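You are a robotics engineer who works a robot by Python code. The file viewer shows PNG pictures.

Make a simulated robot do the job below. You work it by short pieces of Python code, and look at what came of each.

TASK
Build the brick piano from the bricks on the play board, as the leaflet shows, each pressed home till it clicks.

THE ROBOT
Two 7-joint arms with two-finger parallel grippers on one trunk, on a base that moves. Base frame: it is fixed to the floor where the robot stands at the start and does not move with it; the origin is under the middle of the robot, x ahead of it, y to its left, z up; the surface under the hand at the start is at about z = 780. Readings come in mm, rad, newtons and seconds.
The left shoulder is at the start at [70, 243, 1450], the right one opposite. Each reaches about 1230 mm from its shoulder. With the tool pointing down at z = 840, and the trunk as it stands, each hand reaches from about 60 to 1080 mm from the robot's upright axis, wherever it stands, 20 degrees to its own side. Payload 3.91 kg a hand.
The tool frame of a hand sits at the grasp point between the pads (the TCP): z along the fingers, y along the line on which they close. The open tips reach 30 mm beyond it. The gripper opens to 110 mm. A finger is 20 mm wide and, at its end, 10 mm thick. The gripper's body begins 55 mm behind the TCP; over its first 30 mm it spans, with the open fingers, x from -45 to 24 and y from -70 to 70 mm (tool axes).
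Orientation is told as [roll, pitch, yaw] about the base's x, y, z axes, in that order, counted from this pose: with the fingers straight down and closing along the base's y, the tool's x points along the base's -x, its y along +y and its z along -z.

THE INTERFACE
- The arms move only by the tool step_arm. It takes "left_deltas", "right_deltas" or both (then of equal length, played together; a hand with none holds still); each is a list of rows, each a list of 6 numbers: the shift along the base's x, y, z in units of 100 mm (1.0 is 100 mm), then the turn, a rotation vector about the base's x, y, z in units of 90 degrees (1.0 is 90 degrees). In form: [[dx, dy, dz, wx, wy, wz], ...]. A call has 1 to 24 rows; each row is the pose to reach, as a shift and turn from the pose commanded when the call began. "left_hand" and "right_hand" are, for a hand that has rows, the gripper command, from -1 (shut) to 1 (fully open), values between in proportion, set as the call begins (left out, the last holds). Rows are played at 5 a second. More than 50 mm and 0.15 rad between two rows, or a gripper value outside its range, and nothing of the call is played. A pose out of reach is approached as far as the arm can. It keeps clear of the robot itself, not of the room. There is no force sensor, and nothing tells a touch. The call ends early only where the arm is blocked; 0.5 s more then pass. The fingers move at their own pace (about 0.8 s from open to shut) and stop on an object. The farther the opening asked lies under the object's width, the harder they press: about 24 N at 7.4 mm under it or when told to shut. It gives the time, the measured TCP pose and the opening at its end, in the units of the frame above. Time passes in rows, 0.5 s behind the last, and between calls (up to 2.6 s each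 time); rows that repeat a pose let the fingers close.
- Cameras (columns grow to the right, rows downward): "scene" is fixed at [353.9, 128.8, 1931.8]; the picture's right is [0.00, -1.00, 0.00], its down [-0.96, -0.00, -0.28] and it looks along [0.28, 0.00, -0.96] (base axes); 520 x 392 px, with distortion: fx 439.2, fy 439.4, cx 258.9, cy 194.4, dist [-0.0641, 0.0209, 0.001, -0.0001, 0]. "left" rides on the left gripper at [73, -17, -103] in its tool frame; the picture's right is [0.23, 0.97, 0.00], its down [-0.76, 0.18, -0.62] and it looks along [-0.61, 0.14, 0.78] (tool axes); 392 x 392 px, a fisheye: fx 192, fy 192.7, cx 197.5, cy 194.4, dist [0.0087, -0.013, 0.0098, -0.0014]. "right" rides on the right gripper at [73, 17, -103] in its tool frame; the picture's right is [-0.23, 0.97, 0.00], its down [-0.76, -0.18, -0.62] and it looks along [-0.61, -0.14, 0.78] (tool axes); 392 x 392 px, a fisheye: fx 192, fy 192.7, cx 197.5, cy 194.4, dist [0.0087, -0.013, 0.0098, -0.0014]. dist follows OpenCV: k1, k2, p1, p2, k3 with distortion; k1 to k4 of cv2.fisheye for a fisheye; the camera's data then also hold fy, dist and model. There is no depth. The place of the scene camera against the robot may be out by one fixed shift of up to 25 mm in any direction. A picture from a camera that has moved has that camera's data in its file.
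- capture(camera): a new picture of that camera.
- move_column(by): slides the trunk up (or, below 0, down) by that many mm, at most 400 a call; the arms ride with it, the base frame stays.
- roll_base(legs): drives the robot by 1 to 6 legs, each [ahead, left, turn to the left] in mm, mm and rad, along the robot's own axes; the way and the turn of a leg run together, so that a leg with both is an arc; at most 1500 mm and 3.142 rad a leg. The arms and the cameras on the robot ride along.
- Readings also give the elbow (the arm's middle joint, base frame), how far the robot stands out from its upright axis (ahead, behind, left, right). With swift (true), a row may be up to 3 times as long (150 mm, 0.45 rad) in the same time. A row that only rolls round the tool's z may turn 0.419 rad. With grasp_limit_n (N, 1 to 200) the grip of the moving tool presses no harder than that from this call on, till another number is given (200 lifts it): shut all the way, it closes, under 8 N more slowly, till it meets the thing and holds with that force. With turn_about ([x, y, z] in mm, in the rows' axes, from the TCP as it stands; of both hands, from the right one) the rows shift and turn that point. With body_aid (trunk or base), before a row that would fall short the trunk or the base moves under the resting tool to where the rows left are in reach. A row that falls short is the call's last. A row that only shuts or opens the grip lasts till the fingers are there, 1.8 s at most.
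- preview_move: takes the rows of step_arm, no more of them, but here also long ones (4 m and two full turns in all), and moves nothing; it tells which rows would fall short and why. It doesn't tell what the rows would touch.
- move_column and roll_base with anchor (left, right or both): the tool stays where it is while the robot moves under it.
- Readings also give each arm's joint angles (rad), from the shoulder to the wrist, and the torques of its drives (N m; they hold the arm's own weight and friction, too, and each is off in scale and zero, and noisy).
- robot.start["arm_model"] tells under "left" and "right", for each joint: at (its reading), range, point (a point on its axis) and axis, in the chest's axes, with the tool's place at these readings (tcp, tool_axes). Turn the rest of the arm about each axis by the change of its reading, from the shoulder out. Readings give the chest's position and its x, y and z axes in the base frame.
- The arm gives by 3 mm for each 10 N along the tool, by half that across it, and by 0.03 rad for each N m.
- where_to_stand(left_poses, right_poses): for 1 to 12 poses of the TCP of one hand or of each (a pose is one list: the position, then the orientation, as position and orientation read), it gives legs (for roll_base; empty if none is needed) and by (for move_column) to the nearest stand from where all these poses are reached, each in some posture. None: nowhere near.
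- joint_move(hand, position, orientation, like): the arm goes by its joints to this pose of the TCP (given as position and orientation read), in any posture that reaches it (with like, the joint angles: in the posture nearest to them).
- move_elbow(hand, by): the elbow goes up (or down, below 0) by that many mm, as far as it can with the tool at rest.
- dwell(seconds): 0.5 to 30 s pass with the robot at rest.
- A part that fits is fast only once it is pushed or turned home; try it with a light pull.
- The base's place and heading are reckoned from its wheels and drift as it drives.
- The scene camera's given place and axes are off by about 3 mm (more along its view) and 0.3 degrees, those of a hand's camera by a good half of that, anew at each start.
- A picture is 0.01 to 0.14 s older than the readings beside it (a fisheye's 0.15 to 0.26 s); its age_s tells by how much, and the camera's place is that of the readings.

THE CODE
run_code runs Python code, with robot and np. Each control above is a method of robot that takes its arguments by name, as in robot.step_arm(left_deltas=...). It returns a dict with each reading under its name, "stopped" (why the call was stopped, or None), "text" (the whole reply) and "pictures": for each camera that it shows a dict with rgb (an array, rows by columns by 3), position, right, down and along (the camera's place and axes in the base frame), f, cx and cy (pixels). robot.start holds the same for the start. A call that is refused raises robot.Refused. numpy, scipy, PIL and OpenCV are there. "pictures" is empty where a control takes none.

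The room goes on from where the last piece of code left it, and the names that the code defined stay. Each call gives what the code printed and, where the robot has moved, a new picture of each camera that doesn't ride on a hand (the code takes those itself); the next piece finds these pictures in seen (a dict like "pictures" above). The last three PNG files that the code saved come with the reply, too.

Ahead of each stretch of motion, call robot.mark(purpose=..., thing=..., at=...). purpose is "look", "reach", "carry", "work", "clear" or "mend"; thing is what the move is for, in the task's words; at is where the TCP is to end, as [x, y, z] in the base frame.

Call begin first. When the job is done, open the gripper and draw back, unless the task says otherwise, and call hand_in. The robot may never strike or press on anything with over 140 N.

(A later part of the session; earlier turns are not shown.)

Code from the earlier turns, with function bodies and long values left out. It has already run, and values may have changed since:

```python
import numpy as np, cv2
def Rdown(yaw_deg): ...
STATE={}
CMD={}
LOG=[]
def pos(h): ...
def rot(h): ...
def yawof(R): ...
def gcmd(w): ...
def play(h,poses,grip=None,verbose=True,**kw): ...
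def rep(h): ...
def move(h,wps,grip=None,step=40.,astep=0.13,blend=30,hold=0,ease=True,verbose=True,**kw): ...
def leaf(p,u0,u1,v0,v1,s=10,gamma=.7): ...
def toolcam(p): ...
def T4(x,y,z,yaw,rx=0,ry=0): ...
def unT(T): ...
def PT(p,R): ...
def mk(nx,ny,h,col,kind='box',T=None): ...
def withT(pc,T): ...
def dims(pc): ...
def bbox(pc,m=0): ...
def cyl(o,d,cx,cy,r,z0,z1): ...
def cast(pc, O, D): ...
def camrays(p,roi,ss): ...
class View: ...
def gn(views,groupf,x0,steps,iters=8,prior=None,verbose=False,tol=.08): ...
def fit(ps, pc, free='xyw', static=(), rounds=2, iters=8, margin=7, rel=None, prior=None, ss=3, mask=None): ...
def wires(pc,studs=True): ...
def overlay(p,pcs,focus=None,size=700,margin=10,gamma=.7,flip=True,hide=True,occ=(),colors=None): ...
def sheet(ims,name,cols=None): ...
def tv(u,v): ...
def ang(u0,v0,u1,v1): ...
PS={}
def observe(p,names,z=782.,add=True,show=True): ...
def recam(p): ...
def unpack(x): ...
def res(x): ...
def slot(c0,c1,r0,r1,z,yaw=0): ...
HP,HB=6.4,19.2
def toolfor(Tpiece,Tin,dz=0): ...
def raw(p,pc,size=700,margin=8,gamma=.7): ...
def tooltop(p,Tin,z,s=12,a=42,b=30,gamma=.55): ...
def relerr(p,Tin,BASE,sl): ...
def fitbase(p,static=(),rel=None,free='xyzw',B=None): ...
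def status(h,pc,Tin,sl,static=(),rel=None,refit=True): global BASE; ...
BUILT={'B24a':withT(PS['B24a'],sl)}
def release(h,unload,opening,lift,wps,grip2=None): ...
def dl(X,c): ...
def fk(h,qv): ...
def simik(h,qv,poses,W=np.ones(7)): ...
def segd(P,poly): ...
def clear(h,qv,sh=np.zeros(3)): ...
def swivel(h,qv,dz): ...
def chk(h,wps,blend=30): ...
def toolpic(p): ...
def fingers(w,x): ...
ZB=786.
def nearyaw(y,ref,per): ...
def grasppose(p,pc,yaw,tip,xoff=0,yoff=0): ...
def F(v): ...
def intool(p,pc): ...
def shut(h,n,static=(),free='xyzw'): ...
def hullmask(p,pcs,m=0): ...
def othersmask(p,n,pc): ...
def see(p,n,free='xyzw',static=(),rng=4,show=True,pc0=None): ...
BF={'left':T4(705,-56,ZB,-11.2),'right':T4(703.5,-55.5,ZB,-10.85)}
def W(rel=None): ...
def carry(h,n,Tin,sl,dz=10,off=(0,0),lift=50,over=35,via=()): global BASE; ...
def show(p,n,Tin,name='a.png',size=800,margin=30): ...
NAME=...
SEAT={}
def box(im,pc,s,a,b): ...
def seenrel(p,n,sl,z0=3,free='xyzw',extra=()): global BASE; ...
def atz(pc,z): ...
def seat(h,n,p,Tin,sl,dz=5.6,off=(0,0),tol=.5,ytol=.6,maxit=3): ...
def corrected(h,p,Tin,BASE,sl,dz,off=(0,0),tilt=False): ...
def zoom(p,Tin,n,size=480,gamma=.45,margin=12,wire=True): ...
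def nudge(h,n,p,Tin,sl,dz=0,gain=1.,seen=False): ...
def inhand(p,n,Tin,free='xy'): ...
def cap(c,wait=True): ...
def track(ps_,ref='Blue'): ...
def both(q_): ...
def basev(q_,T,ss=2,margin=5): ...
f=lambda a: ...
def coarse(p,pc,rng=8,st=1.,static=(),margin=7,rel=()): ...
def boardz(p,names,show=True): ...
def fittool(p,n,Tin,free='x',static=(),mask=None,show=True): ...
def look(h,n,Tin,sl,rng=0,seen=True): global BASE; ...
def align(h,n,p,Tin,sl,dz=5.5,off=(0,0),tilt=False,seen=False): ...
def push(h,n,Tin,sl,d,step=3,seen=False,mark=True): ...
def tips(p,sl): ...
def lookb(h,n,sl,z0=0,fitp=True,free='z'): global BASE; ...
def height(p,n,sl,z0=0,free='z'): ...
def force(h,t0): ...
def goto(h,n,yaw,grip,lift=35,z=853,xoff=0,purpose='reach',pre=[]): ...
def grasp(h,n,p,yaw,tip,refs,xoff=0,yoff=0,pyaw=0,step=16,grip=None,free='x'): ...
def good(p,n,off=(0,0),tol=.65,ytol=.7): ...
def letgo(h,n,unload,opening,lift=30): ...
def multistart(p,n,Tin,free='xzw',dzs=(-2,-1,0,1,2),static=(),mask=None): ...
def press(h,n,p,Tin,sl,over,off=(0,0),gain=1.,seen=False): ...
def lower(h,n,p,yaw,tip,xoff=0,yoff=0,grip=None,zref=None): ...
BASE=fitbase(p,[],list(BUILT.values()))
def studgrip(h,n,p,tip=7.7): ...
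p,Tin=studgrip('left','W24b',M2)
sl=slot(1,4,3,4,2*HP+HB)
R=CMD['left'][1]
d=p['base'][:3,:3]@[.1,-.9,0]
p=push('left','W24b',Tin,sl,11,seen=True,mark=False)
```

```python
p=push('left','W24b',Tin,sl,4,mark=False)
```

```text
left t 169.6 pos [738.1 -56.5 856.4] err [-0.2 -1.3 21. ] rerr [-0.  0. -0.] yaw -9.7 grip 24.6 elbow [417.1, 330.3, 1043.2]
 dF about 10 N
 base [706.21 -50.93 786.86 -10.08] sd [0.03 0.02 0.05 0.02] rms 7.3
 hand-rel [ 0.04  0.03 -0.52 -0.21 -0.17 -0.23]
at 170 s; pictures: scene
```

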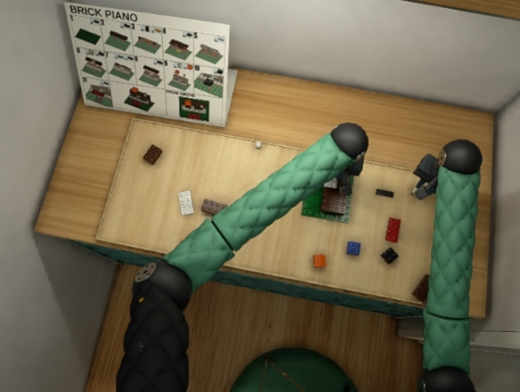

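```python
BUILT['W24b']=withT(PS['W24b'],sl);BF['left']=atz(BASE,ZB)['T']
def leave(h,n,unload,opening,nxt,yaw,lift=28,z=850,xoff=0,via=[]):
    x=unT(PS[nxt]['T']);Rt=Rdown(yaw);pt=np.array([x[0],x[1],z])+Rt[:,0]*xoff
    wps=via+[(pt+[0,0,14],Rt),(pt,Rt)]
    if chk(h,[(CMD[h][0]+[0,0,unload+lift],None)]+wps+[(pt-[0,0,30],Rt)])<20: raise Exception('clearance')
    robot.mark(purpose='clear',thing=NAME[n],at=F(CMD[h][0]+[0,0,unload+lift]))
    move(h,[(CMD[h][0]+[0,0,unload],None)],step=20,verbose=False)
    robot.mark(purpose='reach',thing=NAME[nxt],at=F(pt))
    release(h,0,opening,lift,wps)
    return cap(h)
p=leave('left','W24b',18,34,'W24a',12.7);N1=p
z=boardz(p,'W24a B24b T2');PS['W24a']=see(p,'W24a','xyw',pc0=atz(PS['W24a'],z));PS['T2']=see(p,'T2',rng=6);PS['B23b']=see(p,'B23b',rng=6)
sheet([overlay(p,[PS[n] for n in('W24a','T2','B23b')],size=600,margin=15)],'a.png')
```

```text
clearance 106 elbow [ 249.  594. 1078.] q [ 0.38  0.76 -0.75  1.68  0.81 -1.48  0.83]
left t 175.2 pos [669.5 332.7 850.7] err [-1.3 -0.7  0.7] rerr [ 0.01 -0.   -0.  ] yaw 12.6 grip 33.7 elbow [249.2, 607.2, 1089.2]
 board z [786.4 786.8 792. ] 787.64 tip est 33.06
  W24a [669.22 333.75 787.64  12.76] d [-1.57  0.33  2.69  0.13] sd [0.03 0.03 0.   0.09] rms 7.9
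  T2 [555.34 328.72 791.98  39.57] d [-1.03  0.09  5.98  0.43] sd [0.18 0.1  0.56 0.25] rms 5.9
  B23b [568.28 248.18 788.63  23.5 ] d [-1.59  3.13  2.63 -0.6 ] sd [0.08 0.13 0.34 0.26] rms 7.4
at 176 s; pictures: scene, a.png
```

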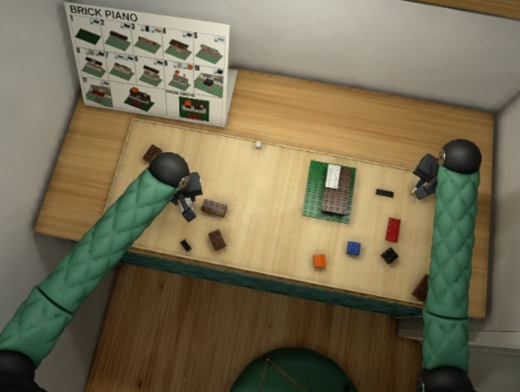

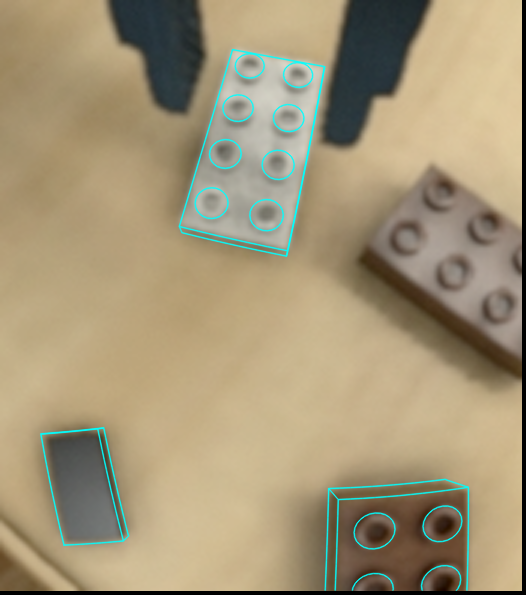

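```python
PS['W24a']=see(N1,'W24a',rng=0);x=unT(PS['W24a']['T'])
p=lower('left','W24a',N1,x[3],8.2)
def studgrip(h,n,p,tip=7.7,top=6.4,xoff=0):
    e=unT(intool(p,PS[n]));want=top+1.3
    if abs(e[0]+xoff)>1.1 or not(want-.2<e[2]-30<want+1.2):
        x=unT(PS[n]['T']);yaw=nearyaw(x[3],yawof(CMD[h][1]),180)
        pt,Rt=grasppose(p,PS[n],yaw,want,xoff)
        move(h,[(pt,Rt)],step=3,ease=False,grip=30)
        p=cap(h);PS[n]=see(p,n,rng=0);e=unT(intool(p,PS[n]));print(' in tool',e[:4])
        if abs(e[0]+xoff)>1.3 or e[2]-30>want+1.5: return p,None
    move(h,[(CMD[h][0],None)],grip=0)
    p=cap(h);Tin=T4(*e);Tin[1,3]=0
    m=othersmask(p,n,withT(PS[n],p['TT']@Tin))
    Tin=fittool(p,n,Tin,'xyzw',mask=m)
    sheet([zoom(p,Tin,n,gamma=.7,size=400),zoom(p,Tin,n,gamma=.7,size=400,wire=False)],'a.png')
    return p,Tin
p,Tin=studgrip('left','W24a',p)
```

```text
W24a [669.67 333.99 786.39  12.94] d [ 0.45  0.24 -1.25  0.18] sd [0.08 0.05 0.19 0.09] rms 7.9
left t 176.5 pos [671.7 334.1 825.6] err [ 0.7 -0.5  1.7] rerr [0. 0. 0.] yaw 13.2 grip 33.7 elbow [249.3, 600.3, 1082.9]
  W24a [670.03 334.73 787.2   12.93] d [ 0.36  0.75  0.81 -0.  ] sd [0.07 0.06 0.18 0.1 ] rms 9.0
 in tool [   1.17    0.75   38.7  -179.76]
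left t 177.6 pos [669.4 335.  824.7] err [-0.3 -0.3  1.8] rerr [ 0.  0. -0.] yaw 12.7 grip 30.0 elbow [246.1, 602.9, 1081.9]
  W24a [669.55 334.49 787.03  12.79] d [-0.48 -0.24 -0.17 -0.14] sd [0.08 0.06 0.19 0.1 ] rms 10.7
 in tool [  0.06  -0.66  37.56 179.93]
left t 178.7 pos [669.5 334.8 824.9] err [-0.2 -0.5  2. ] rerr [ 0.  0. -0.] yaw 12.7 grip 24.5 elbow [246.1, 602.9, 1081.9]
 in tool [ -0.03  -0.04  37.58 180.01] sd [0.09 0.06 0.21 0.12] rms 8.8
at 179 s; pictures: scene, a.png
```

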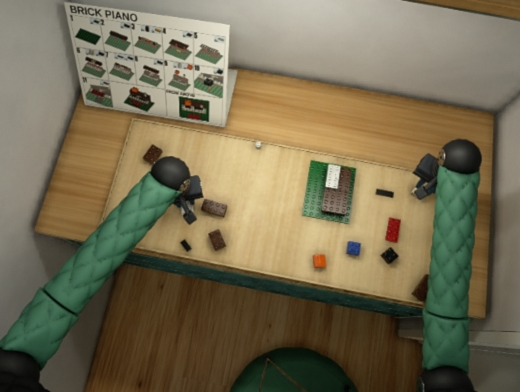

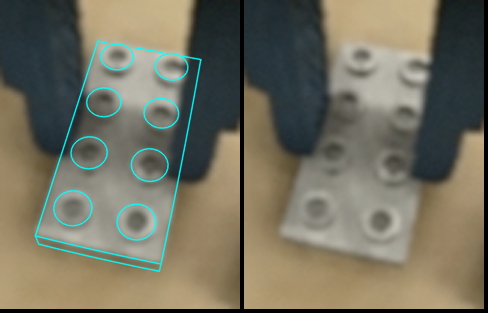

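```python
sl=slot(5,8,3,4,2*HP+HB)
p=carry('left','W24a',Tin,sl,dz=12,off=(-1,1),lift=50,over=18)
p=align('left','W24a',p,Tin,sl,dz=5.6,off=(-.4,-.1))
show(p,'W24a',Tin,size=600,margin=40)
```

```text
clearance 102 elbow [ 387.  365. 1027.] q [ 0.61  0.29 -1.04  1.61  0.66 -1.69  0.83]
left t 182.6 pos [671.9 -48.9 870.8] err [-1.9 -4.6  3.2] rerr [ 0. -0.  0.] yaw -9.9 grip 24.5 elbow [384.9, 365.3, 1030.2]
 base [704.11 -53.95 787.55 -10.34] sd [0.04 0.03 0.06 0.03] rms 8.5
 hand-rel [-0.58 -0.52 13.78  0.54  0.   -0.17]
 seen-rel [-0.06 -0.35 12.77  0.52] sd [0.1  0.05 0.21 0.12] rms 11.1
 shift [ 0.25  0.38 -8.18]
left t 183.8 pos [672.8 -44.8 861.7] err [-1.3 -0.9  2.3] rerr [ 0. -0.  0.] yaw -10.5 grip 24.5 elbow [380.1, 367.0, 1025.5]
 base [703.98 -53.96 786.98 -10.9 ] sd [0.04 0.03 0.06 0.03] rms 8.5
 hand-rel [-0.14  2.84  5.14  0.06  0.    0.  ]
at 184 s; pictures: scene, a.png
```

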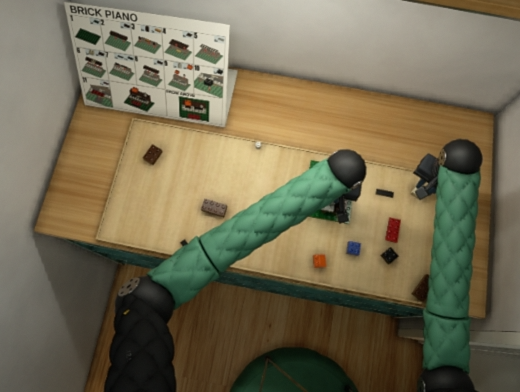

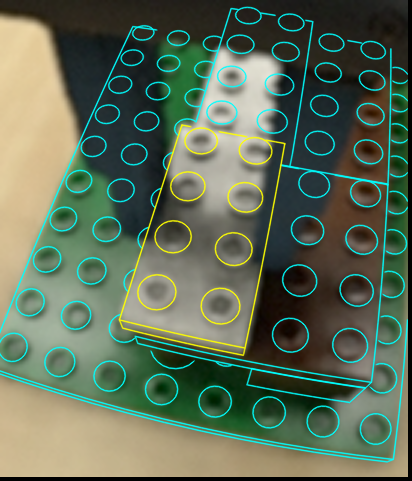

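```python
p=align('left','W24a',p,Tin,sl,dz=5.3,off=(-.3,-.1))
```

```text
shift [-0.71 -2.86  0.16]
left t 185.0 pos [671.8 -47.8 862. ] err [-1.6 -1.1  2.4] rerr [ 0. -0. -0.] yaw -10.8 grip 24.5 elbow [385.2, 365.7, 1026.1]
 base [704.05 -54.53 787.13 -10.43] sd [0.04 0.03 0.06 0.03] rms 8.6
 hand-rel [-0.92  0.38  4.79 -0.4   0.    0.  ]
at 185 s; pictures: scene
```

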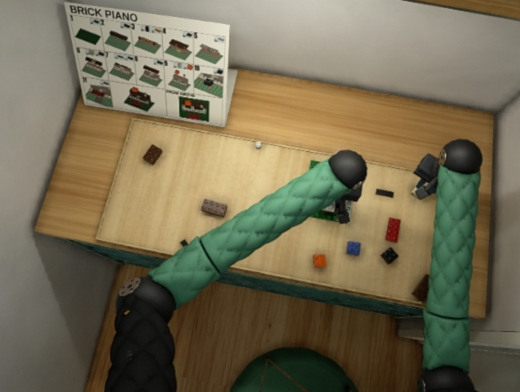

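```python
p=align('left','W24a',p,Tin,sl,dz=5.0,off=(-.1,-.1))
if good(p,'W24a',(-.1,-.1),tol=.55):
    p=push('left','W24a',Tin,sl,p['e'][2]+4.5,step=2.5)
    if p['e'][2]<3.3 and np.hypot(*p['e'][:2])<.8:
        p=push('left','W24a',Tin,sl,13,mark=False)
```

```text
shift [ 0.72 -0.62  0.21]
left t 185.9 pos [672.8 -48.9 861.3] err [-1.3 -1.5  1.5] rerr [ 0. -0. -0.] yaw -10.4 grip 24.5 elbow [385.5, 365.2, 1026.7]
 base [704.13 -53.93 786.54 -10.45] sd [0.04 0.03 0.07 0.03] rms 8.2
 hand-rel [ 0.27 -0.74  5.28  0.07  0.   -0.06]
at 186 s; pictures: scene
```

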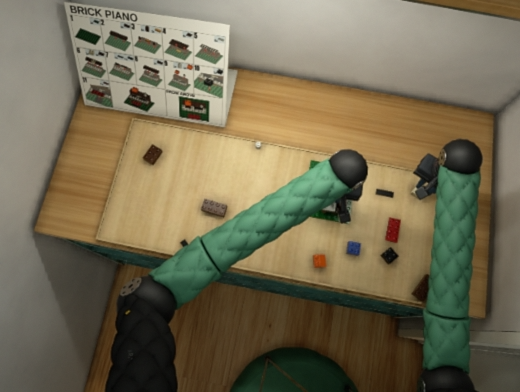

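```python
p=push('left','W24a',Tin,sl,p['e'][2]+4.5,step=2.5)
if p['e'][2]<3.4 and np.hypot(*p['e'][:2])<.8:
    p=push('left','W24a',Tin,sl,13,mark=False)
```

```text
left t 187.4 pos [672.4 -48.8 859.1] err [-1.7 -1.4  9.1] rerr [-0. -0.  0.] yaw -10.1 grip 24.5 elbow [385.0, 364.3, 1028.2]
 dF about 24 N
 base [703.62 -54.55 786.49 -10.01] sd [0.04 0.03 0.06 0.03] rms 8.8
 hand-rel [ 0.25  0.27  2.93 -0.08 -0.11  0.06]
left t 189.2 pos [672.9 -48.6 856. ] err [-1.2 -1.2 19. ] rerr [-0.    0.01  0.  ] yaw -10.3 grip 24.5 elbow [383.9, 360.1, 1027.3]
 dF about 25 N
 base [703.9  -54.67 786.49 -10.15] sd [0.05 0.03 0.06 0.03] rms 7.5
 hand-rel [ 0.26  0.22 -0.17 -0.17 -0.63  0.29]
at 190 s; pictures: scene
```

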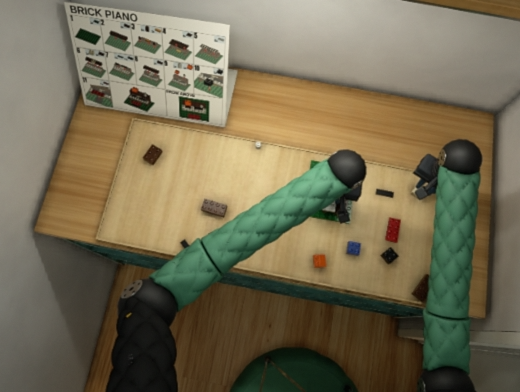

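```python
BUILT['W24a']=withT(PS['W24a'],sl);BF['left']=atz(BASE,ZB)['T']
p=leave('left','W24a',16,44,'B23a',-30.5,z=858);O1=p
PS['B23a']=see(p,'B23a',rng=6);print(STATE['stands out'])
sheet([overlay(p,[PS['B23a']],size=450,margin=25)],'a.png')
```

```text
clearance 92 elbow [ 348.  585. 1135.] q [ 0.67  0.74 -0.9   1.28  0.98 -1.38 -0.15]
left t 195.5 pos [813.3 429.6 860.4] err [ 2.8 -2.7  2.4] rerr [ 0.   -0.01  0.  ] yaw -30.3 grip 43.7 elbow [340.9, 601.1, 1145.6]
  B23a [806.7  432.63 787.95 -30.99] d [-3.8   0.34  1.95 -0.57] sd [0.13 0.06 0.27 0.16] rms 6.9
[867.0, 270.0, 699.0, 357.0]
at 196 s; pictures: scene, a.png
```

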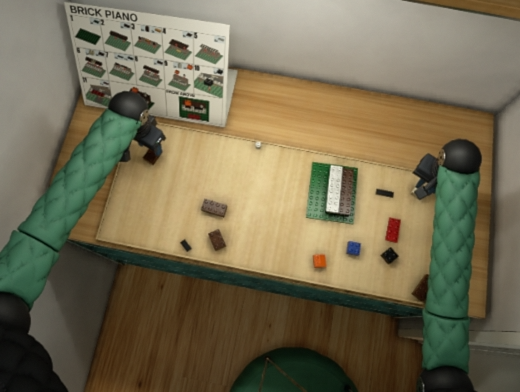

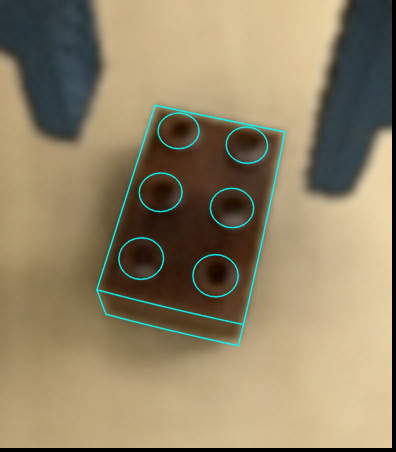

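```python
S4=cap('scene')
def scenebase(S_,rng=10):
    best=None
    for dy in(-8,-4,0,4,8,12):
        B0=withT(BASE,BF['left']@T4(0,0,0,dy));B0['T'][:3,3]+=[1,-6,-6]
        B0=coarse(S_,B0,rng=rng,rel=list(BUILT.values()))
        pc,x,sd,vs=fit(S_,B0,'xyw',rel=list(BUILT.values()),margin=4,rounds=1)
        if best is None or vs[0].rms<best[0]:best=(vs[0].rms,pc,x)
    print(best[0],best[2]);return best[1]
Bs=scenebase(S4)
ws=[withT(r,Bs['T']@r['T']) for r in BUILT.values()]
sheet([overlay(S4,[Bs]+ws,size=700,margin=12),overlay(S4,[],[Bs]+ws,size=700,margin=12)],'a.png')
for h,c,s in LOG[-5:]:print(c[0],s['left_position'],s['left_grip_width'],s['clock'])
```

```text
11.03590304022716 [702.95 -69.94 780.    -7.74   0.     0.  ]
[674.1  -47.36 859.77] [672.8, -48.9, 861.3] 24.5 185.9
[674.1  -47.36 849.99] [672.4, -48.8, 859.1] 24.5 187.4
[674.1  -47.36 836.99] [672.9, -48.6, 856.0] 24.5 189.2
[674.1  -47.36 852.99] [672.9, -49.9, 856.7] 24.5 190.4
[810.5  432.29 858.  ] [813.3, 429.6, 860.4] 43.7 195.5
at 196 s; pictures: a.png
```

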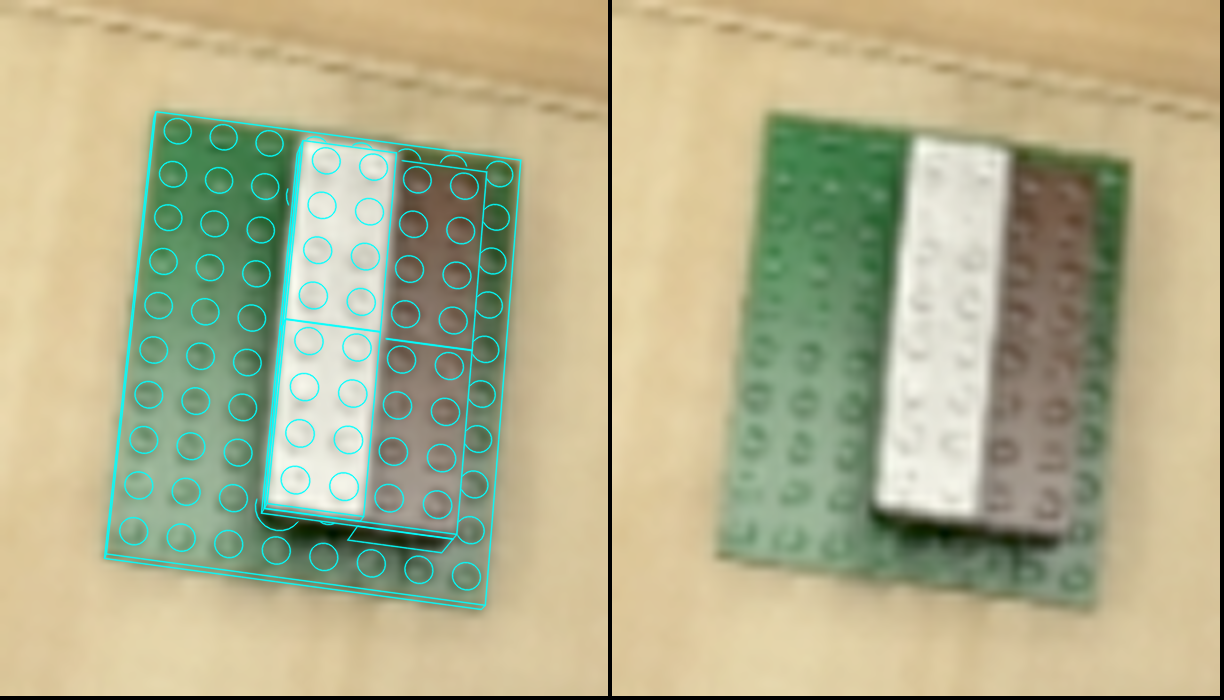

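```python
def setBF(Bs):
    x=unT(Bs['T'])
    BF['left']=T4(x[0]-.5,x[1]+7.5,ZB,x[3]);BF['right']=T4(x[0]-1.3,x[1]+8,ZB,x[3]+.3)
setBF(Bs)
x=unT(PS['B23a']['T'])
p=lower('left','B23a',O1,x[3],13.0)
def sidegrip(h,n,p,tip,lo=.7,hi=1.3,xoff=0,pyaw=0):
    e=unT(intool(p,PS[n]));pt,Rt=CMD[h]
    if not(tip-lo<e[2]-30<tip+hi) or abs(e[0]+xoff)>2.5:
        x=unT(PS[n]['T']);pt,Rt=grasppose(p,PS[n],nearyaw(x[3]-pyaw,yawof(CMD[h][1]),180),tip,xoff);e[0]=-xoff;e[2]=30+tip
    move(h,[(pt,Rt)],grip=0)
    p=cap(h);Tin=T4(*e);Tin[1,3]=0
    m=othersmask(p,n,withT(PS[n],p['TT']@Tin))
    Tin=multistart(p,n,Tin,'xzw',dzs=(-1.5,0,1.5),mask=m)
    sheet([zoom(p,Tin,n,gamma=.7,size=450),zoom(p,Tin,n,gamma=.7,size=450,wire=False)],'a.png')
    return p,Tin
p,Tin=sidegrip('left','B23a',p,13.5)
```

```text
left t 197.1 pos [804.4 434.1 831.4] err [ 0.4 -1.   2.9] rerr [-0. -0.  0.] yaw -31.2 grip 43.7 elbow [334.2, 596.4, 1138.5]
  B23a [807.28 433.19 787.33 -30.86] d [ 0.58  0.55 -0.62  0.13] sd [0.15 0.08 0.26 0.19] rms 6.9
 in tool [ -2.91   0.49  44.58 179.69]
left t 198.4 pos [806.7 435.  828.3] err [-0.2  1.   0.8] rerr [-0. -0. -0.] yaw -31.2 grip 30.5 elbow [337.9, 595.7, 1137.2]
  cost 0.199 [  -1.52    0.     43.42 -179.94]
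at 199 s; pictures: scene, a.png
```

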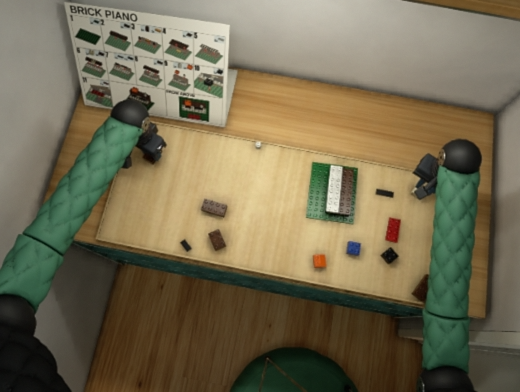

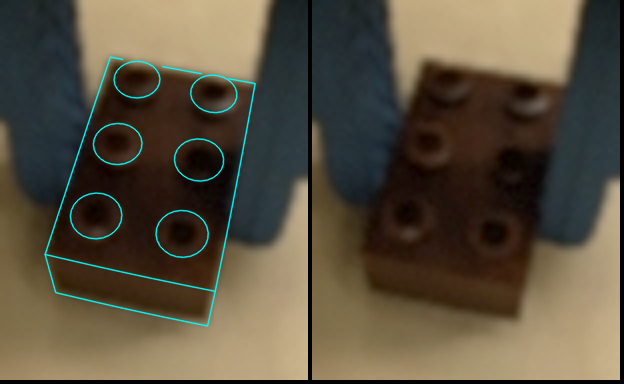

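```python
sl=slot(1,3,1,2,2*HP+HB)
p=carry('left','B23a',Tin,sl,dz=12,off=(1,-.5),lift=55,over=22)
p=align('left','B23a',p,Tin,sl,dz=6,off=(0,-.8),seen=True)
show(p,'B23a',Tin,size=600,margin=40)
```

```text
clearance 88 elbow [ 429.  294. 1046.] q [ 0.69  0.16 -1.04  1.4   0.66 -1.66  0.82]
left t 203.4 pos [ 735.9 -101.8  873.7] err [-1.2 -1.8  0.3] rerr [ 0.01 -0.   -0.  ] yaw -7.7 grip 30.5 elbow [427.1, 297.2, 1046.3]
 base [701.94 -61.81 786.61  -8.16] sd [0.02 0.02 0.04 0.02] rms 8.6
 hand-rel [ 0.77 -2.57 11.47  0.36  0.34  0.12]
 seen-rel [-0.85 -2.93 13.34  0.15] sd [0.41 0.11 0.53 0.22] rms 3.5
 shift [-0.51  1.87 -5.47]
left t 204.5 pos [733.9 -99.3 867.5] err [-2.6 -1.2 -0.5] rerr [ 0.01 -0.    0.01] yaw -7.7 grip 30.5 elbow [424.9, 300.0, 1043.2]
 base [701.08 -60.85 786.56  -8.21] sd [0.02 0.02 0.04 0.02] rms 9.2
 hand-rel [-0.35 -1.14  5.72  0.41  0.34  0.12]
 seen-rel [-0.06 -0.96  4.65  0.56] sd [0.38 0.09 0.48 0.18] rms 5.2
at 205 s; pictures: scene, a.png
```

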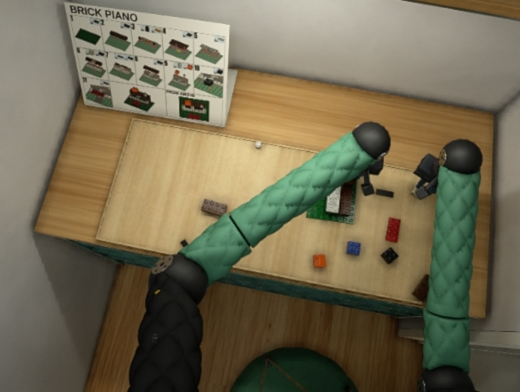

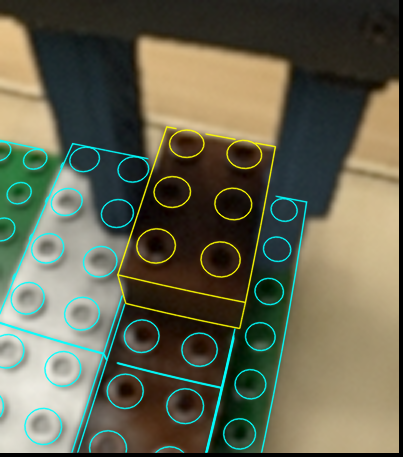

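```python
p=press('left','B23a',p,Tin,sl,4,off=(0,-.1),seen=True)
if p['e'][2]<3.5 and np.hypot(*p['e'][:2])<.9:
    p=push('left','B23a',Tin,sl,8,seen=True,mark=False);height(p,'B23a',sl,0,'z')
```

```text
left t 206.2 pos [736.  -97.5 866.4] err [-1.  -0.4  8.2] rerr [0. 0. 0.] yaw -8.3 grip 30.5 elbow [425.4, 299.9, 1049.2]
 F about 18 N
 base [700.97 -60.29 787.03  -8.2 ] sd [0.02 0.02 0.04 0.02] rms 9.2
 hand-rel [ 1.45  0.24  3.75 -0.17  0.29  0.4 ]
 seen-rel [1.77 0.49 2.6  0.21] sd [0.41 0.12 0.52 0.18] rms 4.8
at 207 s; pictures: scene
```

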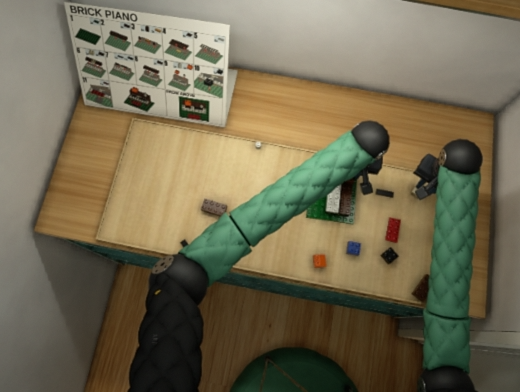

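```python
def relift(h,n,p,Tin,sl,off=(0,0),gain=.8,z=5.6):
    robot.mark(purpose='mend',thing=NAME[n],at=F(SEAT[h]))
    R=CMD[h][1];e=p['e'];d=(p['base']@sl)[:3,:3]@[(off[0]-e[0])*gain,(off[1]-e[1])*gain,0];s=np.r_[CMD[h][0][:2],SEAT[h][2]]
    play(h,[(s+[0,0,1],R),(s+[0,0,z],R),(s+d+[0,0,z],R)])
    return look(h,n,Tin,sl,seen=False)
def fine(h,n,p,Tin,sl,off=(0,0),dz=5.0,tol=.6,ytol=.7,maxit=3):
    for i in range(maxit+1):
        e=p['e'];r_=np.hypot(e[0]-off[0],e[1]-off[1])
        if r_<tol and (PS[n]['kind']=='round' or abs(e[3])<ytol) and e[2]<6.3: return p,True
        if i==maxit: break
        g=max(.6,1-.45/max(r_,1e-3))
        p=align(h,n,p,Tin,sl,dz=dz,off=(e[0]+(off[0]-e[0])*g,e[1]+(off[1]-e[1])*g))
    return p,False
def home(h,n,p,Tin,sl,first=4.,second=8.,seen=False):
    SEAT[h]=CMD[h][0]-[0,0,p['e'][2]]
    p=push(h,n,Tin,sl,p['e'][2]+first,step=2.5,seen=seen)
    if p['e'][2]<3.45 and np.hypot(*p['e'][:2])<1.:
        if second: p=push(h,n,Tin,sl,second,mark=False,seen=seen)
        return p,True
    return p,False
p=relift('left','B23a',p,Tin,sl,off=(0,-.1))
p,ok=fine('left','B23a',p,Tin,sl,off=(0,-.1))
if ok: p,ok=home('left','B23a',p,Tin,sl,seen=True)
print(ok)
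```

```text
left t 207.6 pos [736.1 -99.3 869.8] err [ 0.2 -2.1  2. ] rerr [ 0.01 -0.    0.  ] yaw -8.3 grip 30.5 elbow [428.0, 301.1, 1045.3]
 base [702.6  -61.28 787.09  -8.16] sd [0.01 0.02 0.04 0.02] rms 9.3
 hand-rel [ 0.43 -0.63  6.89 -0.15  0.34  0.12]
 shift [-0.21  0.35 -1.89]
left t 208.6 pos [734.4 -98.3 868.7] err [-1.2 -1.4  2.8] rerr [ 0.01 -0.    0.  ] yaw -8.3 grip 30.5 elbow [423.2, 303.2, 1043.8]
 base [701.93 -61.16 786.56  -8.12] sd [0.02 0.02 0.04 0.02] rms 9.3
 hand-rel [-0.95  0.13  6.72 -0.2   0.34  0.12]
 shift [ 0.54 -0.22 -1.72]
left t 209.7 pos [734.5 -98.6 866.8] err [-1.7 -1.5  2.6] rerr [ 0.01 -0.   -0.  ] yaw -8.3 grip 30.5 elbow [427.4, 301.4, 1045.0]
 base [701.81 -61.53 786.9   -8.11] sd [0.02 0.02 0.04 0.02] rms 7.9
 hand-rel [-0.85  0.21  4.48 -0.2   0.34  0.12]
 shift [ 0.48 -0.26  0.52]
left t 210.9 pos [736.  -98.6 865.5] err [-0.7 -1.2  0.8] rerr [ 0. -0.  0.] yaw -7.8 grip 30.5 elbow [426.9, 299.7, 1040.5]
 base [702.04 -61.21 785.9   -8.17] sd [0.02 0.02 0.04 0.02] rms 8.9
 hand-rel [0.35 0.02 4.48 0.09 0.23 0.17]
left t 212.3 pos [735.8 -97.6 864.4] err [-0.9 -0.2  8.1] rerr [ 0.01 -0.01 -0.  ] yaw -8.1 grip 30.5 elbow [424.4, 300.0, 1045.3]
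 dF about 20 N
 base [702.42 -60.16 786.63  -8.01] sd [0.01 0.02 0.04 0.02] rms 9.4
 hand-rel [ 0.06 -0.11  2.26 -0.13  0.34 -0.06]
 seen-rel [ 1.73  0.55  0.05 -1.28] sd [0.35 0.11 0.45 0.19] rms 5.5
left t 213.6 pos [736.2 -97.5 862. ] err [-0.5 -0.1 13.7] rerr [ 0.01 -0.   -0.  ] yaw -8.1 grip 30.5 elbow [425.8, 298.8, 1047.0]
 dF about 11 N
 base [702.7  -60.18 786.97  -8.02] sd [0.01 0.02 0.03 0.01] rms 10.0
 hand-rel [ 0.1  -0.16 -0.4  -0.12  0.23  0.06]
 seen-rel [ 1.18  0.22  0.22 -2.69] sd [0.28 0.1  0.35 0.21] rms 6.3
True
at 214 s; pictures: scene
```

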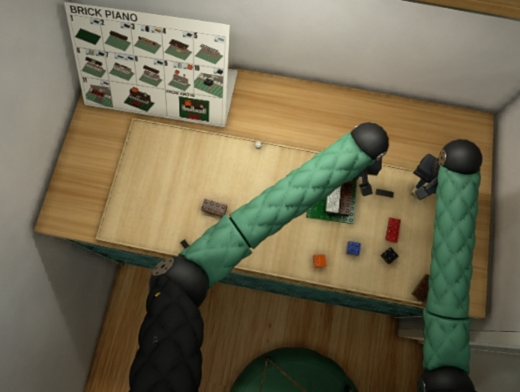

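```python
BUILT['B23a']=withT(PS['B23a'],sl);BF['left']=atz(BASE,ZB)['T'];BF['right']=BF['left']@T4(-.8,.4,0,.3)
p=leave('left','B23a',11.5,40,'B23b',23.5,lift=30,z=858);Q1=p
PS['B23b']=see(p,'B23b',rng=4)
p=cap('right');PS['Tan']=see(p,'Tan',rng=4);see(p,'T3');print(unT(intool(p,PS['Tan'])))
sheet([overlay(Q1,[PS['B23b']],size=400,margin=15),overlay(p,[PS['Tan']],size=400,margin=15)],'a.png')
```

```text
clearance 127 elbow [ 198.  583. 1048.] q [ 0.24  0.73 -0.75  1.92  0.69 -1.57  1.19]
left t 219.0 pos [566.4 247.9 860. ] err [-1.9 -0.3  2. ] rerr [ 0.   -0.   -0.01] yaw 23.2 grip 39.5 elbow [202.6, 596.5, 1061.8]
  B23b [567.8  246.22 788.65  24.27] d [-0.48 -1.97  0.02  0.78] sd [0.12 0.1  0.3  0.18] rms 6.3
  Tan [ 701.62 -297.95  789.47   54.28] d [-1.64 -2.52  1.5   0.21] sd [0.13 0.15 0.44 0.27] rms 9.3
  T3 [ 699.   -206.73  788.52   78.35] d [-1.31 -2.96  1.67 -0.05] sd [0.08 0.08 0.3  0.09] rms 8.7
[  -0.79    1.36   70.44   89.68 -180.     -0.11]
at 220 s; pictures: scene, a.png
```

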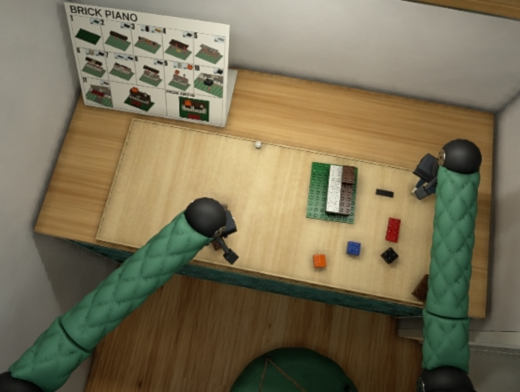

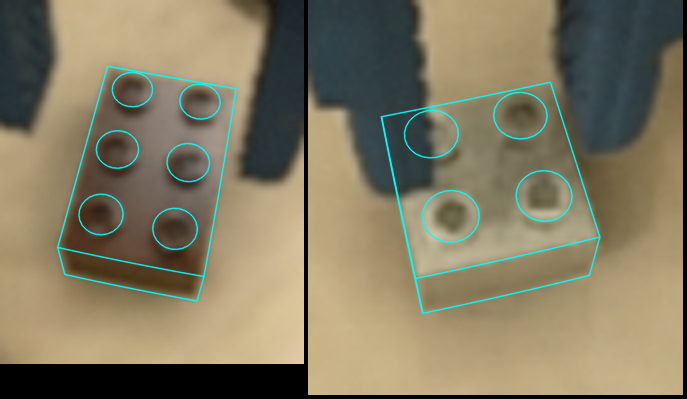

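```python
x=unT(PS['Tan']['T']);PS['Tan']=withT(PS['Tan'],T4(x[0],x[1],x[2],x[3]-90))
pt,Rt=grasppose(p,PS['Tan'],x[3]-90,12.5)
robot.mark(purpose='reach',thing=NAME['Tan'],at=F(pt))
play('right',[(pt+[0,0,z],Rt) for z in(26,22,16,8,3,0)],grip=44)
p=cap('right');PS['Tan']=see(p,'Tan',rng=2);print(unT(intool(p,PS['Tan'])));see(p,'T3')
p,Tin=sidegrip('right','Tan',p,13.7)
```

```text
right t 221.2 pos [ 702.  -296.2  831.5] err [-2.8 -1.5  1.4] rerr [0. 0. 0.] yaw -35.5 grip 43.3 elbow [206.8, -265.0, 926.6]
  Tan [ 700.59 -296.81  789.67  -36.02] d [-1.03  1.14  0.2  -0.3 ] sd [0.12 0.15 0.35 0.27] rms 8.6
[   0.81   -1.28   41.83 -179.5   179.94    0.06]
  T3 [ 698.7  -205.8   786.31   78.35] d [-1.61 -2.02 -0.54 -0.06] sd [0.06 0.06 0.19 0.07] rms 8.5
right t 222.5 pos [ 702.6 -295.4  834.5] err [-0.8 -0.2  2.6] rerr [-0.  0.  0.] yaw -36.0 grip 30.6 elbow [206.8, -265.0, 926.6]
  cost 0.339 [   0.06    0.     45.49 -179.6 ]
  cost 0.340 [   0.43    0.     44.73 -179.69]
  cost 0.355 [  2.51   0.    39.81 179.19]
at 223 s; pictures: scene, a.png
```

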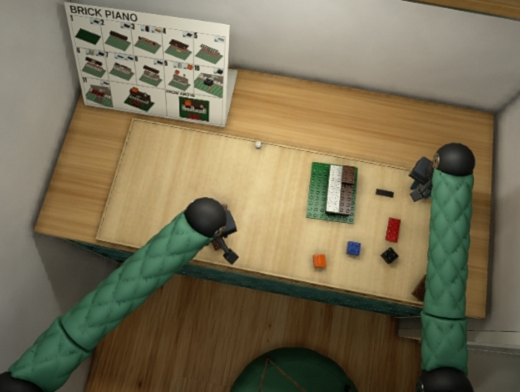

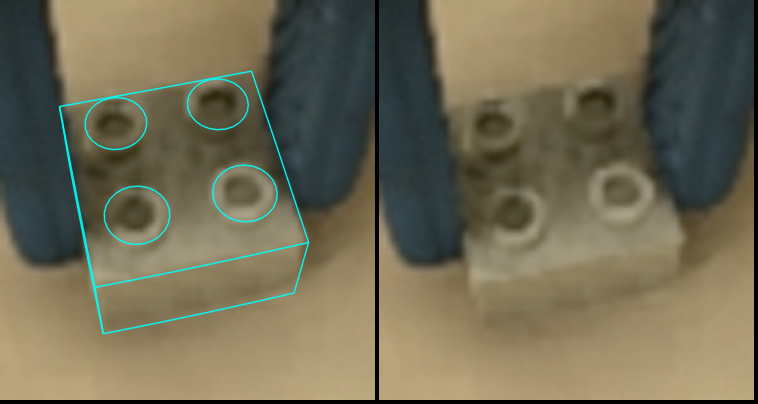

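```python
R1=p
t3=see(p,'T3',rng=2);print(p['TT'][2,3]-t3['T'][2,3])
try: rd=see(p,'Red',rng=4);print(p['TT'][2,3]-rd['T'][2,3])
except Exception as e: print(e)
ims=[]
for z in(45.5,47,48.5):
    T=T4(*unT(Tin));T[2,3]=z;T[0,3]=.06-(z-45.5)*.5;T=fittool(p,'Tan',T,'xw');ims.append(zoom(p,T,'Tan',gamma=1.,size=520))
sheet(ims,'a.png')
```

```text
T3 [ 700.38 -204.13  787.06   78.42] d [ 0.07 -0.36  0.2   0.01] sd [0.06 0.05 0.19 0.07] rms 8.4
47.54381359939987
  Red [ 598.78 -218.87  786.82  -13.53] d [ 0.56  1.1  -0.88  0.28] sd [0.08 0.06 0.24 0.13] rms 9.5
47.77921552002795
 in tool [   0.06    0.     45.5  -179.59] sd [0.08 0.   0.   0.35] rms 8.2
 in tool [  -0.67    0.     47.   -179.7 ] sd [0.07 0.   0.   0.35] rms 8.2
 in tool [  -1.43    0.     48.5  -179.7 ] sd [0.07 0.   0.   0.34] rms 8.3
at 223 s; pictures: a.png
```

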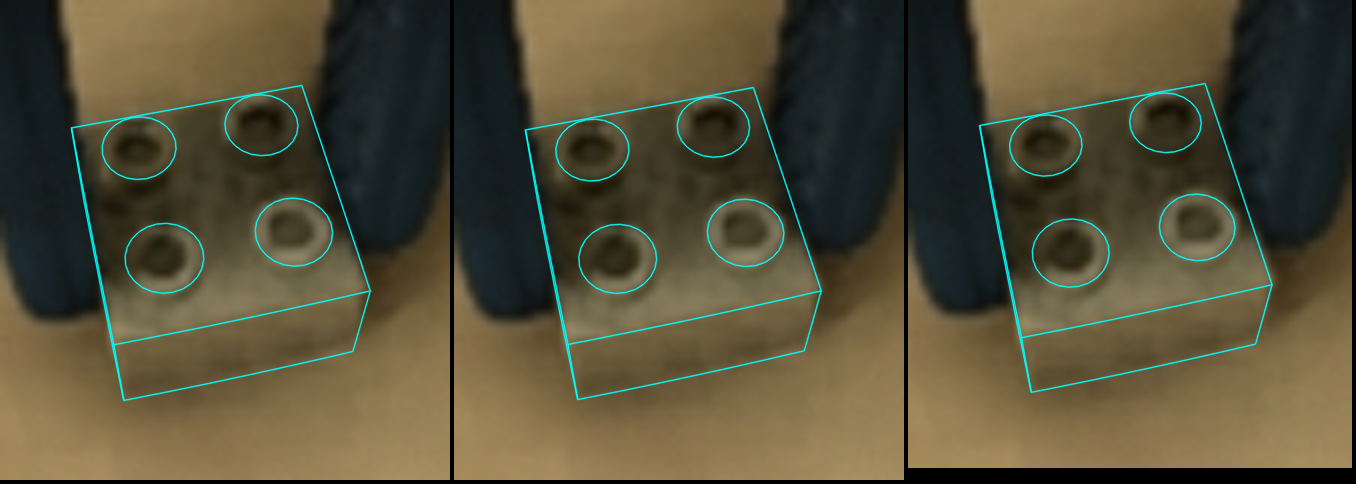

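```python
robot.mark(purpose='mend',thing=NAME['Tan'],at=F(CMD['right'][0]-[0,0,4]))
p0,R=CMD['right']
play('right',[(p0,R),(p0-[0,0,1.5],R),(p0-[0,0,4],R)],grip=37)
move('right',[(CMD['right'][0],None)],grip=0)
p=cap('right');R2=p
z=boardz(p,'T3 Red')-.6
T=T4(*unT(Tin));T[2,3]=p['TT'][2,3]-z;T[0,3]=-1
Tin=fittool(p,'Tan',T,'xw');fittool(p,'Tan',Tin,'xzw')
sheet([zoom(p,Tin,'Tan',gamma=1.,size=450)],'a.png')
```

```text
right t 224.5 pos [ 702.8 -296.9  830.1] err [-0.6 -1.7  2.2] rerr [-0.  0.  0.] yaw -36.0 grip 36.6 elbow [206.8, -265.0, 926.6]
right t 225.1 pos [ 701.5 -297.4  829.1] err [-1.9 -2.2  1.2] rerr [-0. -0.  0.] yaw -36.0 grip 30.6 elbow [206.9, -264.2, 926.9]
 board z [787.2 784.9] 786.1 tip est 13.1
 in tool [  -0.53    0.     43.7  -179.68] sd [0.08 0.   0.   0.38] rms 7.5
 in tool [   0.74    0.     41.27 -180.14] sd [0.21 0.   0.38 0.36] rms 7.4
at 226 s; pictures: scene, a.png
```

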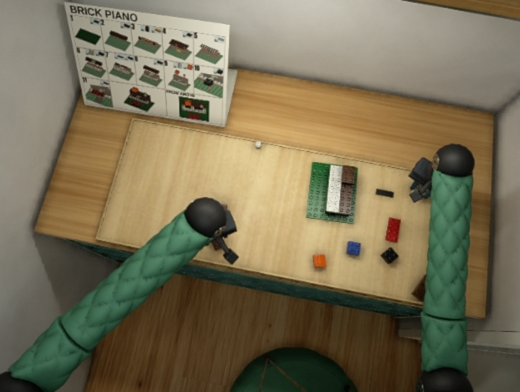

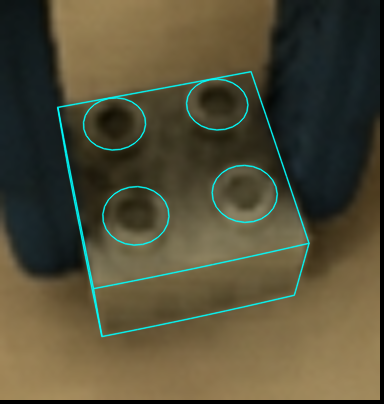

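```python
Tin[0,3],Tin[2,3]=-.1,42.9
sl=slot(4,5,1,2,2*HP+HB)
p=carry('right','Tan',Tin,sl,dz=11,off=(-4,-4),lift=45,over=20)
p=align('right','Tan',p,Tin,sl,dz=5.8,off=(-.9,-.9),seen=True)
show(p,'Tan',Tin,size=600,margin=40)
```

```text
clearance 113 elbow [ 225. -213.  931.] q [ 0.22 -0.04 -0.24  1.68  0.02 -1.91  0.38]
right t 227.8 pos [692.5 -94.8 873.5] err [-0.6  0.   1.6] rerr [0. 0. 0.] yaw -7.3 grip 30.6 elbow [221.1, -209.3, 930.7]
 base [702.54 -62.98 786.38  -7.74] sd [0.01 0.01 0.03 0.01] rms 12.3
 hand-rel [-5.22 -0.75 12.32  0.09  0.06 -0.11]
 seen-rel [-4.31 -0.91 11.53  0.67] sd [0.11 0.08 0.2  0.19] rms 11.5
 shift [ 4.26 -0.73 -6.52]
right t 229.0 pos [695.8 -94.8 867.4] err [-1.6  0.8  2. ] rerr [ 0. -0.  0.] yaw -7.3 grip 30.6 elbow [222.0, -212.9, 934.7]
 base [701.16 -61.27 785.71  -7.75] sd [0.02 0.01 0.03 0.01] rms 11.6
 hand-rel [-0.54 -1.94  6.49  0.1   0.06 -0.11]
 seen-rel [ 0.35 -2.05  5.77  0.78] sd [0.13 0.1  0.24 0.24] rms 10.0
at 229 s; pictures: scene, a.png
```

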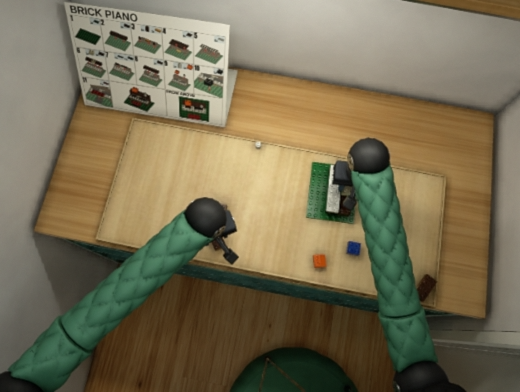

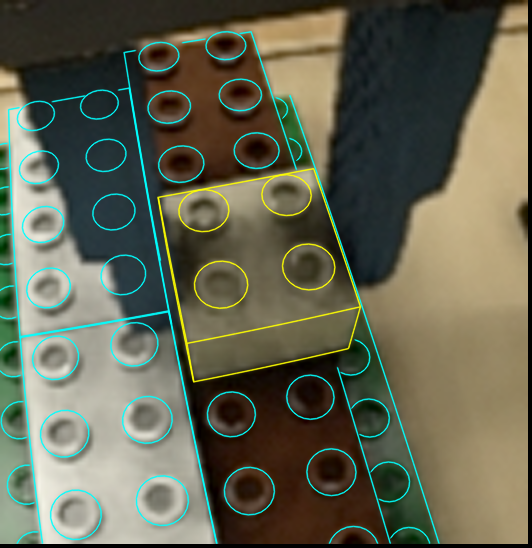

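```python
Tin[0,3]-=.45;Tin[2,3]+=.35;p['e']=relerr(p,Tin,withT(BASE,p['base']),sl)[0]
p,ok=fine('right','Tan',p,Tin,sl,off=(-.1,-.1))
if ok: p,ok=home('right','Tan',p,Tin,sl,first=4,second=6,seen=True)
print(ok)
```

```text
shift [ 0.18  1.38 -1.14]
right t 229.8 pos [697.3 -93.8 867.4] err [-0.2  0.4  3.2] rerr [ 0. -0.  0.] yaw -7.3 grip 30.6 elbow [218.8, -214.5, 929.9]
 base [702.51 -61.08 786.39  -7.75] sd [0.01 0.01 0.03 0.01] rms 10.6
 hand-rel [-0.06 -1.02  5.66  0.1   0.06 -0.11]
 shift [ 0.05  0.55 -0.66]
right t 230.8 pos [696.4 -93.8 865.6] err [-1.2 -0.2  2. ] rerr [-0.  0. -0.] yaw -7.8 grip 30.6 elbow [218.9, -211.1, 930.8]
 base [702.64 -61.81 785.26  -7.74] sd [0.02 0.01 0.03 0.01] rms 10.7
 hand-rel [-1.41 -0.54  5.09 -0.43 -0.06  0.06]
 shift [ 0.91  0.17 -0.09]
right t 231.8 pos [696.1 -94.  865.5] err [-2.4 -0.5  2. ] rerr [-0.   -0.01  0.  ] yaw -7.2 grip 30.6 elbow [220.5, -213.5, 929.8]
 base [701.13 -62.41 785.64  -7.74] sd [0.02 0.01 0.03 0.01] rms 10.2
 hand-rel [-0.   -0.01  4.61  0.09 -0.11 -0.29]
right t 233.5 pos [697.1 -94.6 862.5] err [-1.4 -1.1  7.6] rerr [-0. -0. -0.] yaw -7.3 grip 30.6 elbow [222.7, -212.6, 932.4]
 dF about 8 N
 base [701.83 -63.07 785.81  -7.59] sd [0.01 0.01 0.03 0.01] rms 11.6
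 hand-rel [ 0.16 -0.    1.44 -0.05 -0.23 -0.23]
 seen-rel [ 0.71 -0.18  0.85  0.57] sd [0.14 0.1  0.25 0.23] rms 9.7
right t 234.9 pos [697.6 -93.3 862.3] err [-0.9  0.2 13.4] rerr [-0. -0. -0.] yaw -7.3 grip 30.6 elbow [225.7, -213.9, 931.5]
 dF about 10 N
 base [702.34 -61.78 786.68  -7.54] sd [0.02 0.01 0.03 0.01] rms 11.0
 hand-rel [ 0.2   0.05  0.37 -0.11 -0.17 -0.34]
 seen-rel [ 0.4  -0.07  0.33  0.39] sd [0.12 0.09 0.2  0.23] rms 9.3
True
at 235 s; pictures: scene
```

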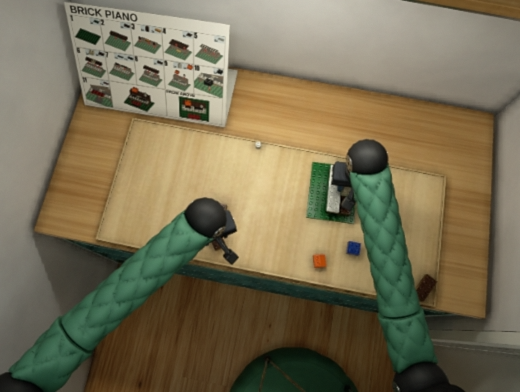

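```python
p=push('right','Tan',Tin,sl,3,mark=False,seen=True);height(p,'Tan',sl,0,'z');height(p,'B23a',BUILT['B23a']['T'],0,'z')
```

```text
right t 236.3 pos [696.9 -94.7 861.3] err [-1.6 -1.2 15.4] rerr [-0.   -0.01 -0.  ] yaw -7.4 grip 30.7 elbow [221.8, -211.4, 930.9]
 dF about 3 N
 base [701.87 -63.15 786.3   -7.64] sd [0.01 0.01 0.03 0.01] rms 11.5
 hand-rel [ 0.26 -0.03 -0.35 -0.07 -0.05 -0.63]
 seen-rel [ 1.26 -0.59 -2.45 -1.08] sd [0.08 0.1  0.15 0.32] rms 9.1
   Tan seen [ 0.    0.   -0.22  0.  ] sd [0.   0.   0.09 0.  ] rms 9.1
   B23a seen [0.   0.   0.44 0.  ] sd [0.   0.   0.06 0.  ] rms 11.5
at 237 s; pictures: scene
```

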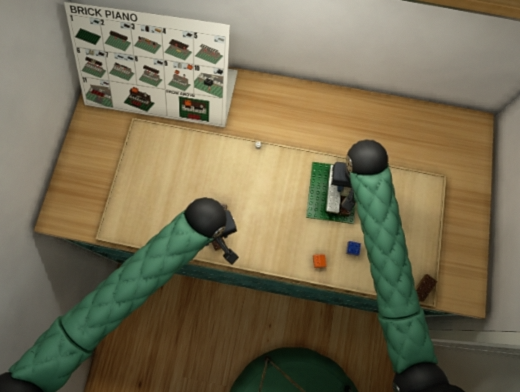

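```python
BUILT['Tan']=withT(PS['Tan'],sl);BF['right']=atz(BASE,ZB)['T'];BF['left']=BF['right']@T4(.3,0,0,-.45)
pt=np.array([705,-280,870.]);Rt=Rdown(-11.6)
chk('right',[(CMD['right'][0]+[0,0,40],None),(pt,Rt)])
robot.mark(purpose='clear',thing=NAME['Tan'],at=F(pt))
release('right',12.5,40,26,[(pt+[0,60,20],Rt),(pt,Rt)])
x=unT(PS['B23b']['T'])
p=lower('left','B23b',Q1,x[3],12.3,grip=44)
p,Tin=sidegrip('left','B23b',p,13.5)
```

```text
clearance 81 elbow [ 222. -305.  932.] q [ 0.22  0.12 -0.05  1.69  0.13 -1.9   0.26]
right t 240.2 pos [ 707.9 -281.2  872.6] err [ 2.9 -1.2  2.6] rerr [-0.  0.  0.] yaw -11.3 grip 39.6 elbow [223.2, -309.3, 931.4]
left t 241.3 pos [568.2 245.3 832. ] err [-1.5 -1.2  3.1] rerr [ 0.   -0.   -0.01] yaw 24.3 grip 43.5 elbow [198.4, 585.0, 1051.9]
  B23b [568.49 246.14 788.3   24.25] d [ 0.69 -0.07 -0.35 -0.02] sd [0.12 0.11 0.26 0.17] rms 7.3
 in tool [  -0.34    0.6    44.01 -179.96]
left t 242.6 pos [568.4 245.  832.3] err [-1.3 -1.5  3.4] rerr [ 0.    0.   -0.01] yaw 24.3 grip 30.5 elbow [198.4, 585.0, 1051.9]
  cost 0.263 [ -0.83   0.    43.83 179.68]
at 243 s; pictures: scene, a.png
```

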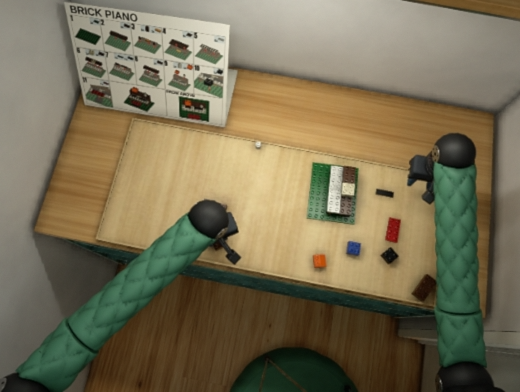

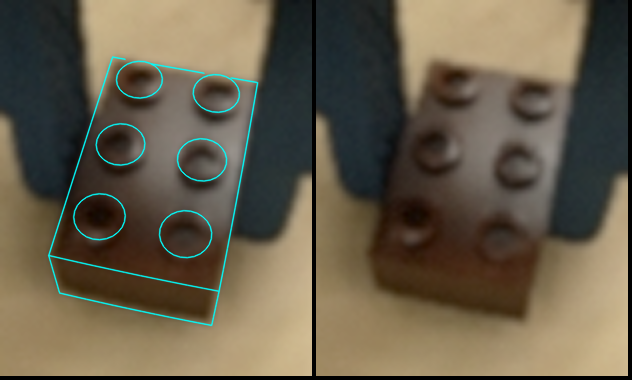

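```python
sl=slot(6,8,1,2,2*HP+HB)
p=carry('left','B23b',Tin,sl,dz=12,off=(-4.5,-.5),lift=55,over=22)
p=align('left','B23b',p,Tin,sl,dz=5.8,off=(-.9,-1.2),seen=True)
show(p,'B23b',Tin,size=600,margin=40)
```

```text
clearance 124 elbow [ 390.  335. 1022.] q [ 0.61  0.23 -1.07  1.62  0.64 -1.71  0.92]
left t 246.6 pos [650.7 -91.7 875.1] err [-1.9 -2.6  1.3] rerr [ 0.01 -0.    0.  ] yaw -8.3 grip 30.5 elbow [387.6, 335.7, 1018.6]
 base [699.6  -63.72 787.29  -7.81] sd [0.04 0.03 0.06 0.03] rms 10.0
 hand-rel [-3.81 -2.11 11.98 -0.12  0.17  0.11]
 seen-rel [-3.17 -2.12 11.07 -0.05] sd [0.38 0.12 0.51 0.26] rms 5.6
 shift [ 3.01  0.5  -6.18]
left t 247.7 pos [653.7 -91.8 869.5] err [-1.9 -3.2  1.8] rerr [ 0.01 -0.    0.  ] yaw -8.3 grip 30.5 elbow [387.9, 337.6, 1022.8]
 base [700.66 -64.82 787.17  -7.89] sd [0.04 0.03 0.06 0.03] rms 9.4
 hand-rel [-1.95 -0.93  6.7  -0.04  0.17 -0.06]
 seen-rel [-0.82 -0.71  5.01 -0.21] sd [0.4  0.14 0.5  0.27] rms 5.6
at 248 s; pictures: scene, a.png
```

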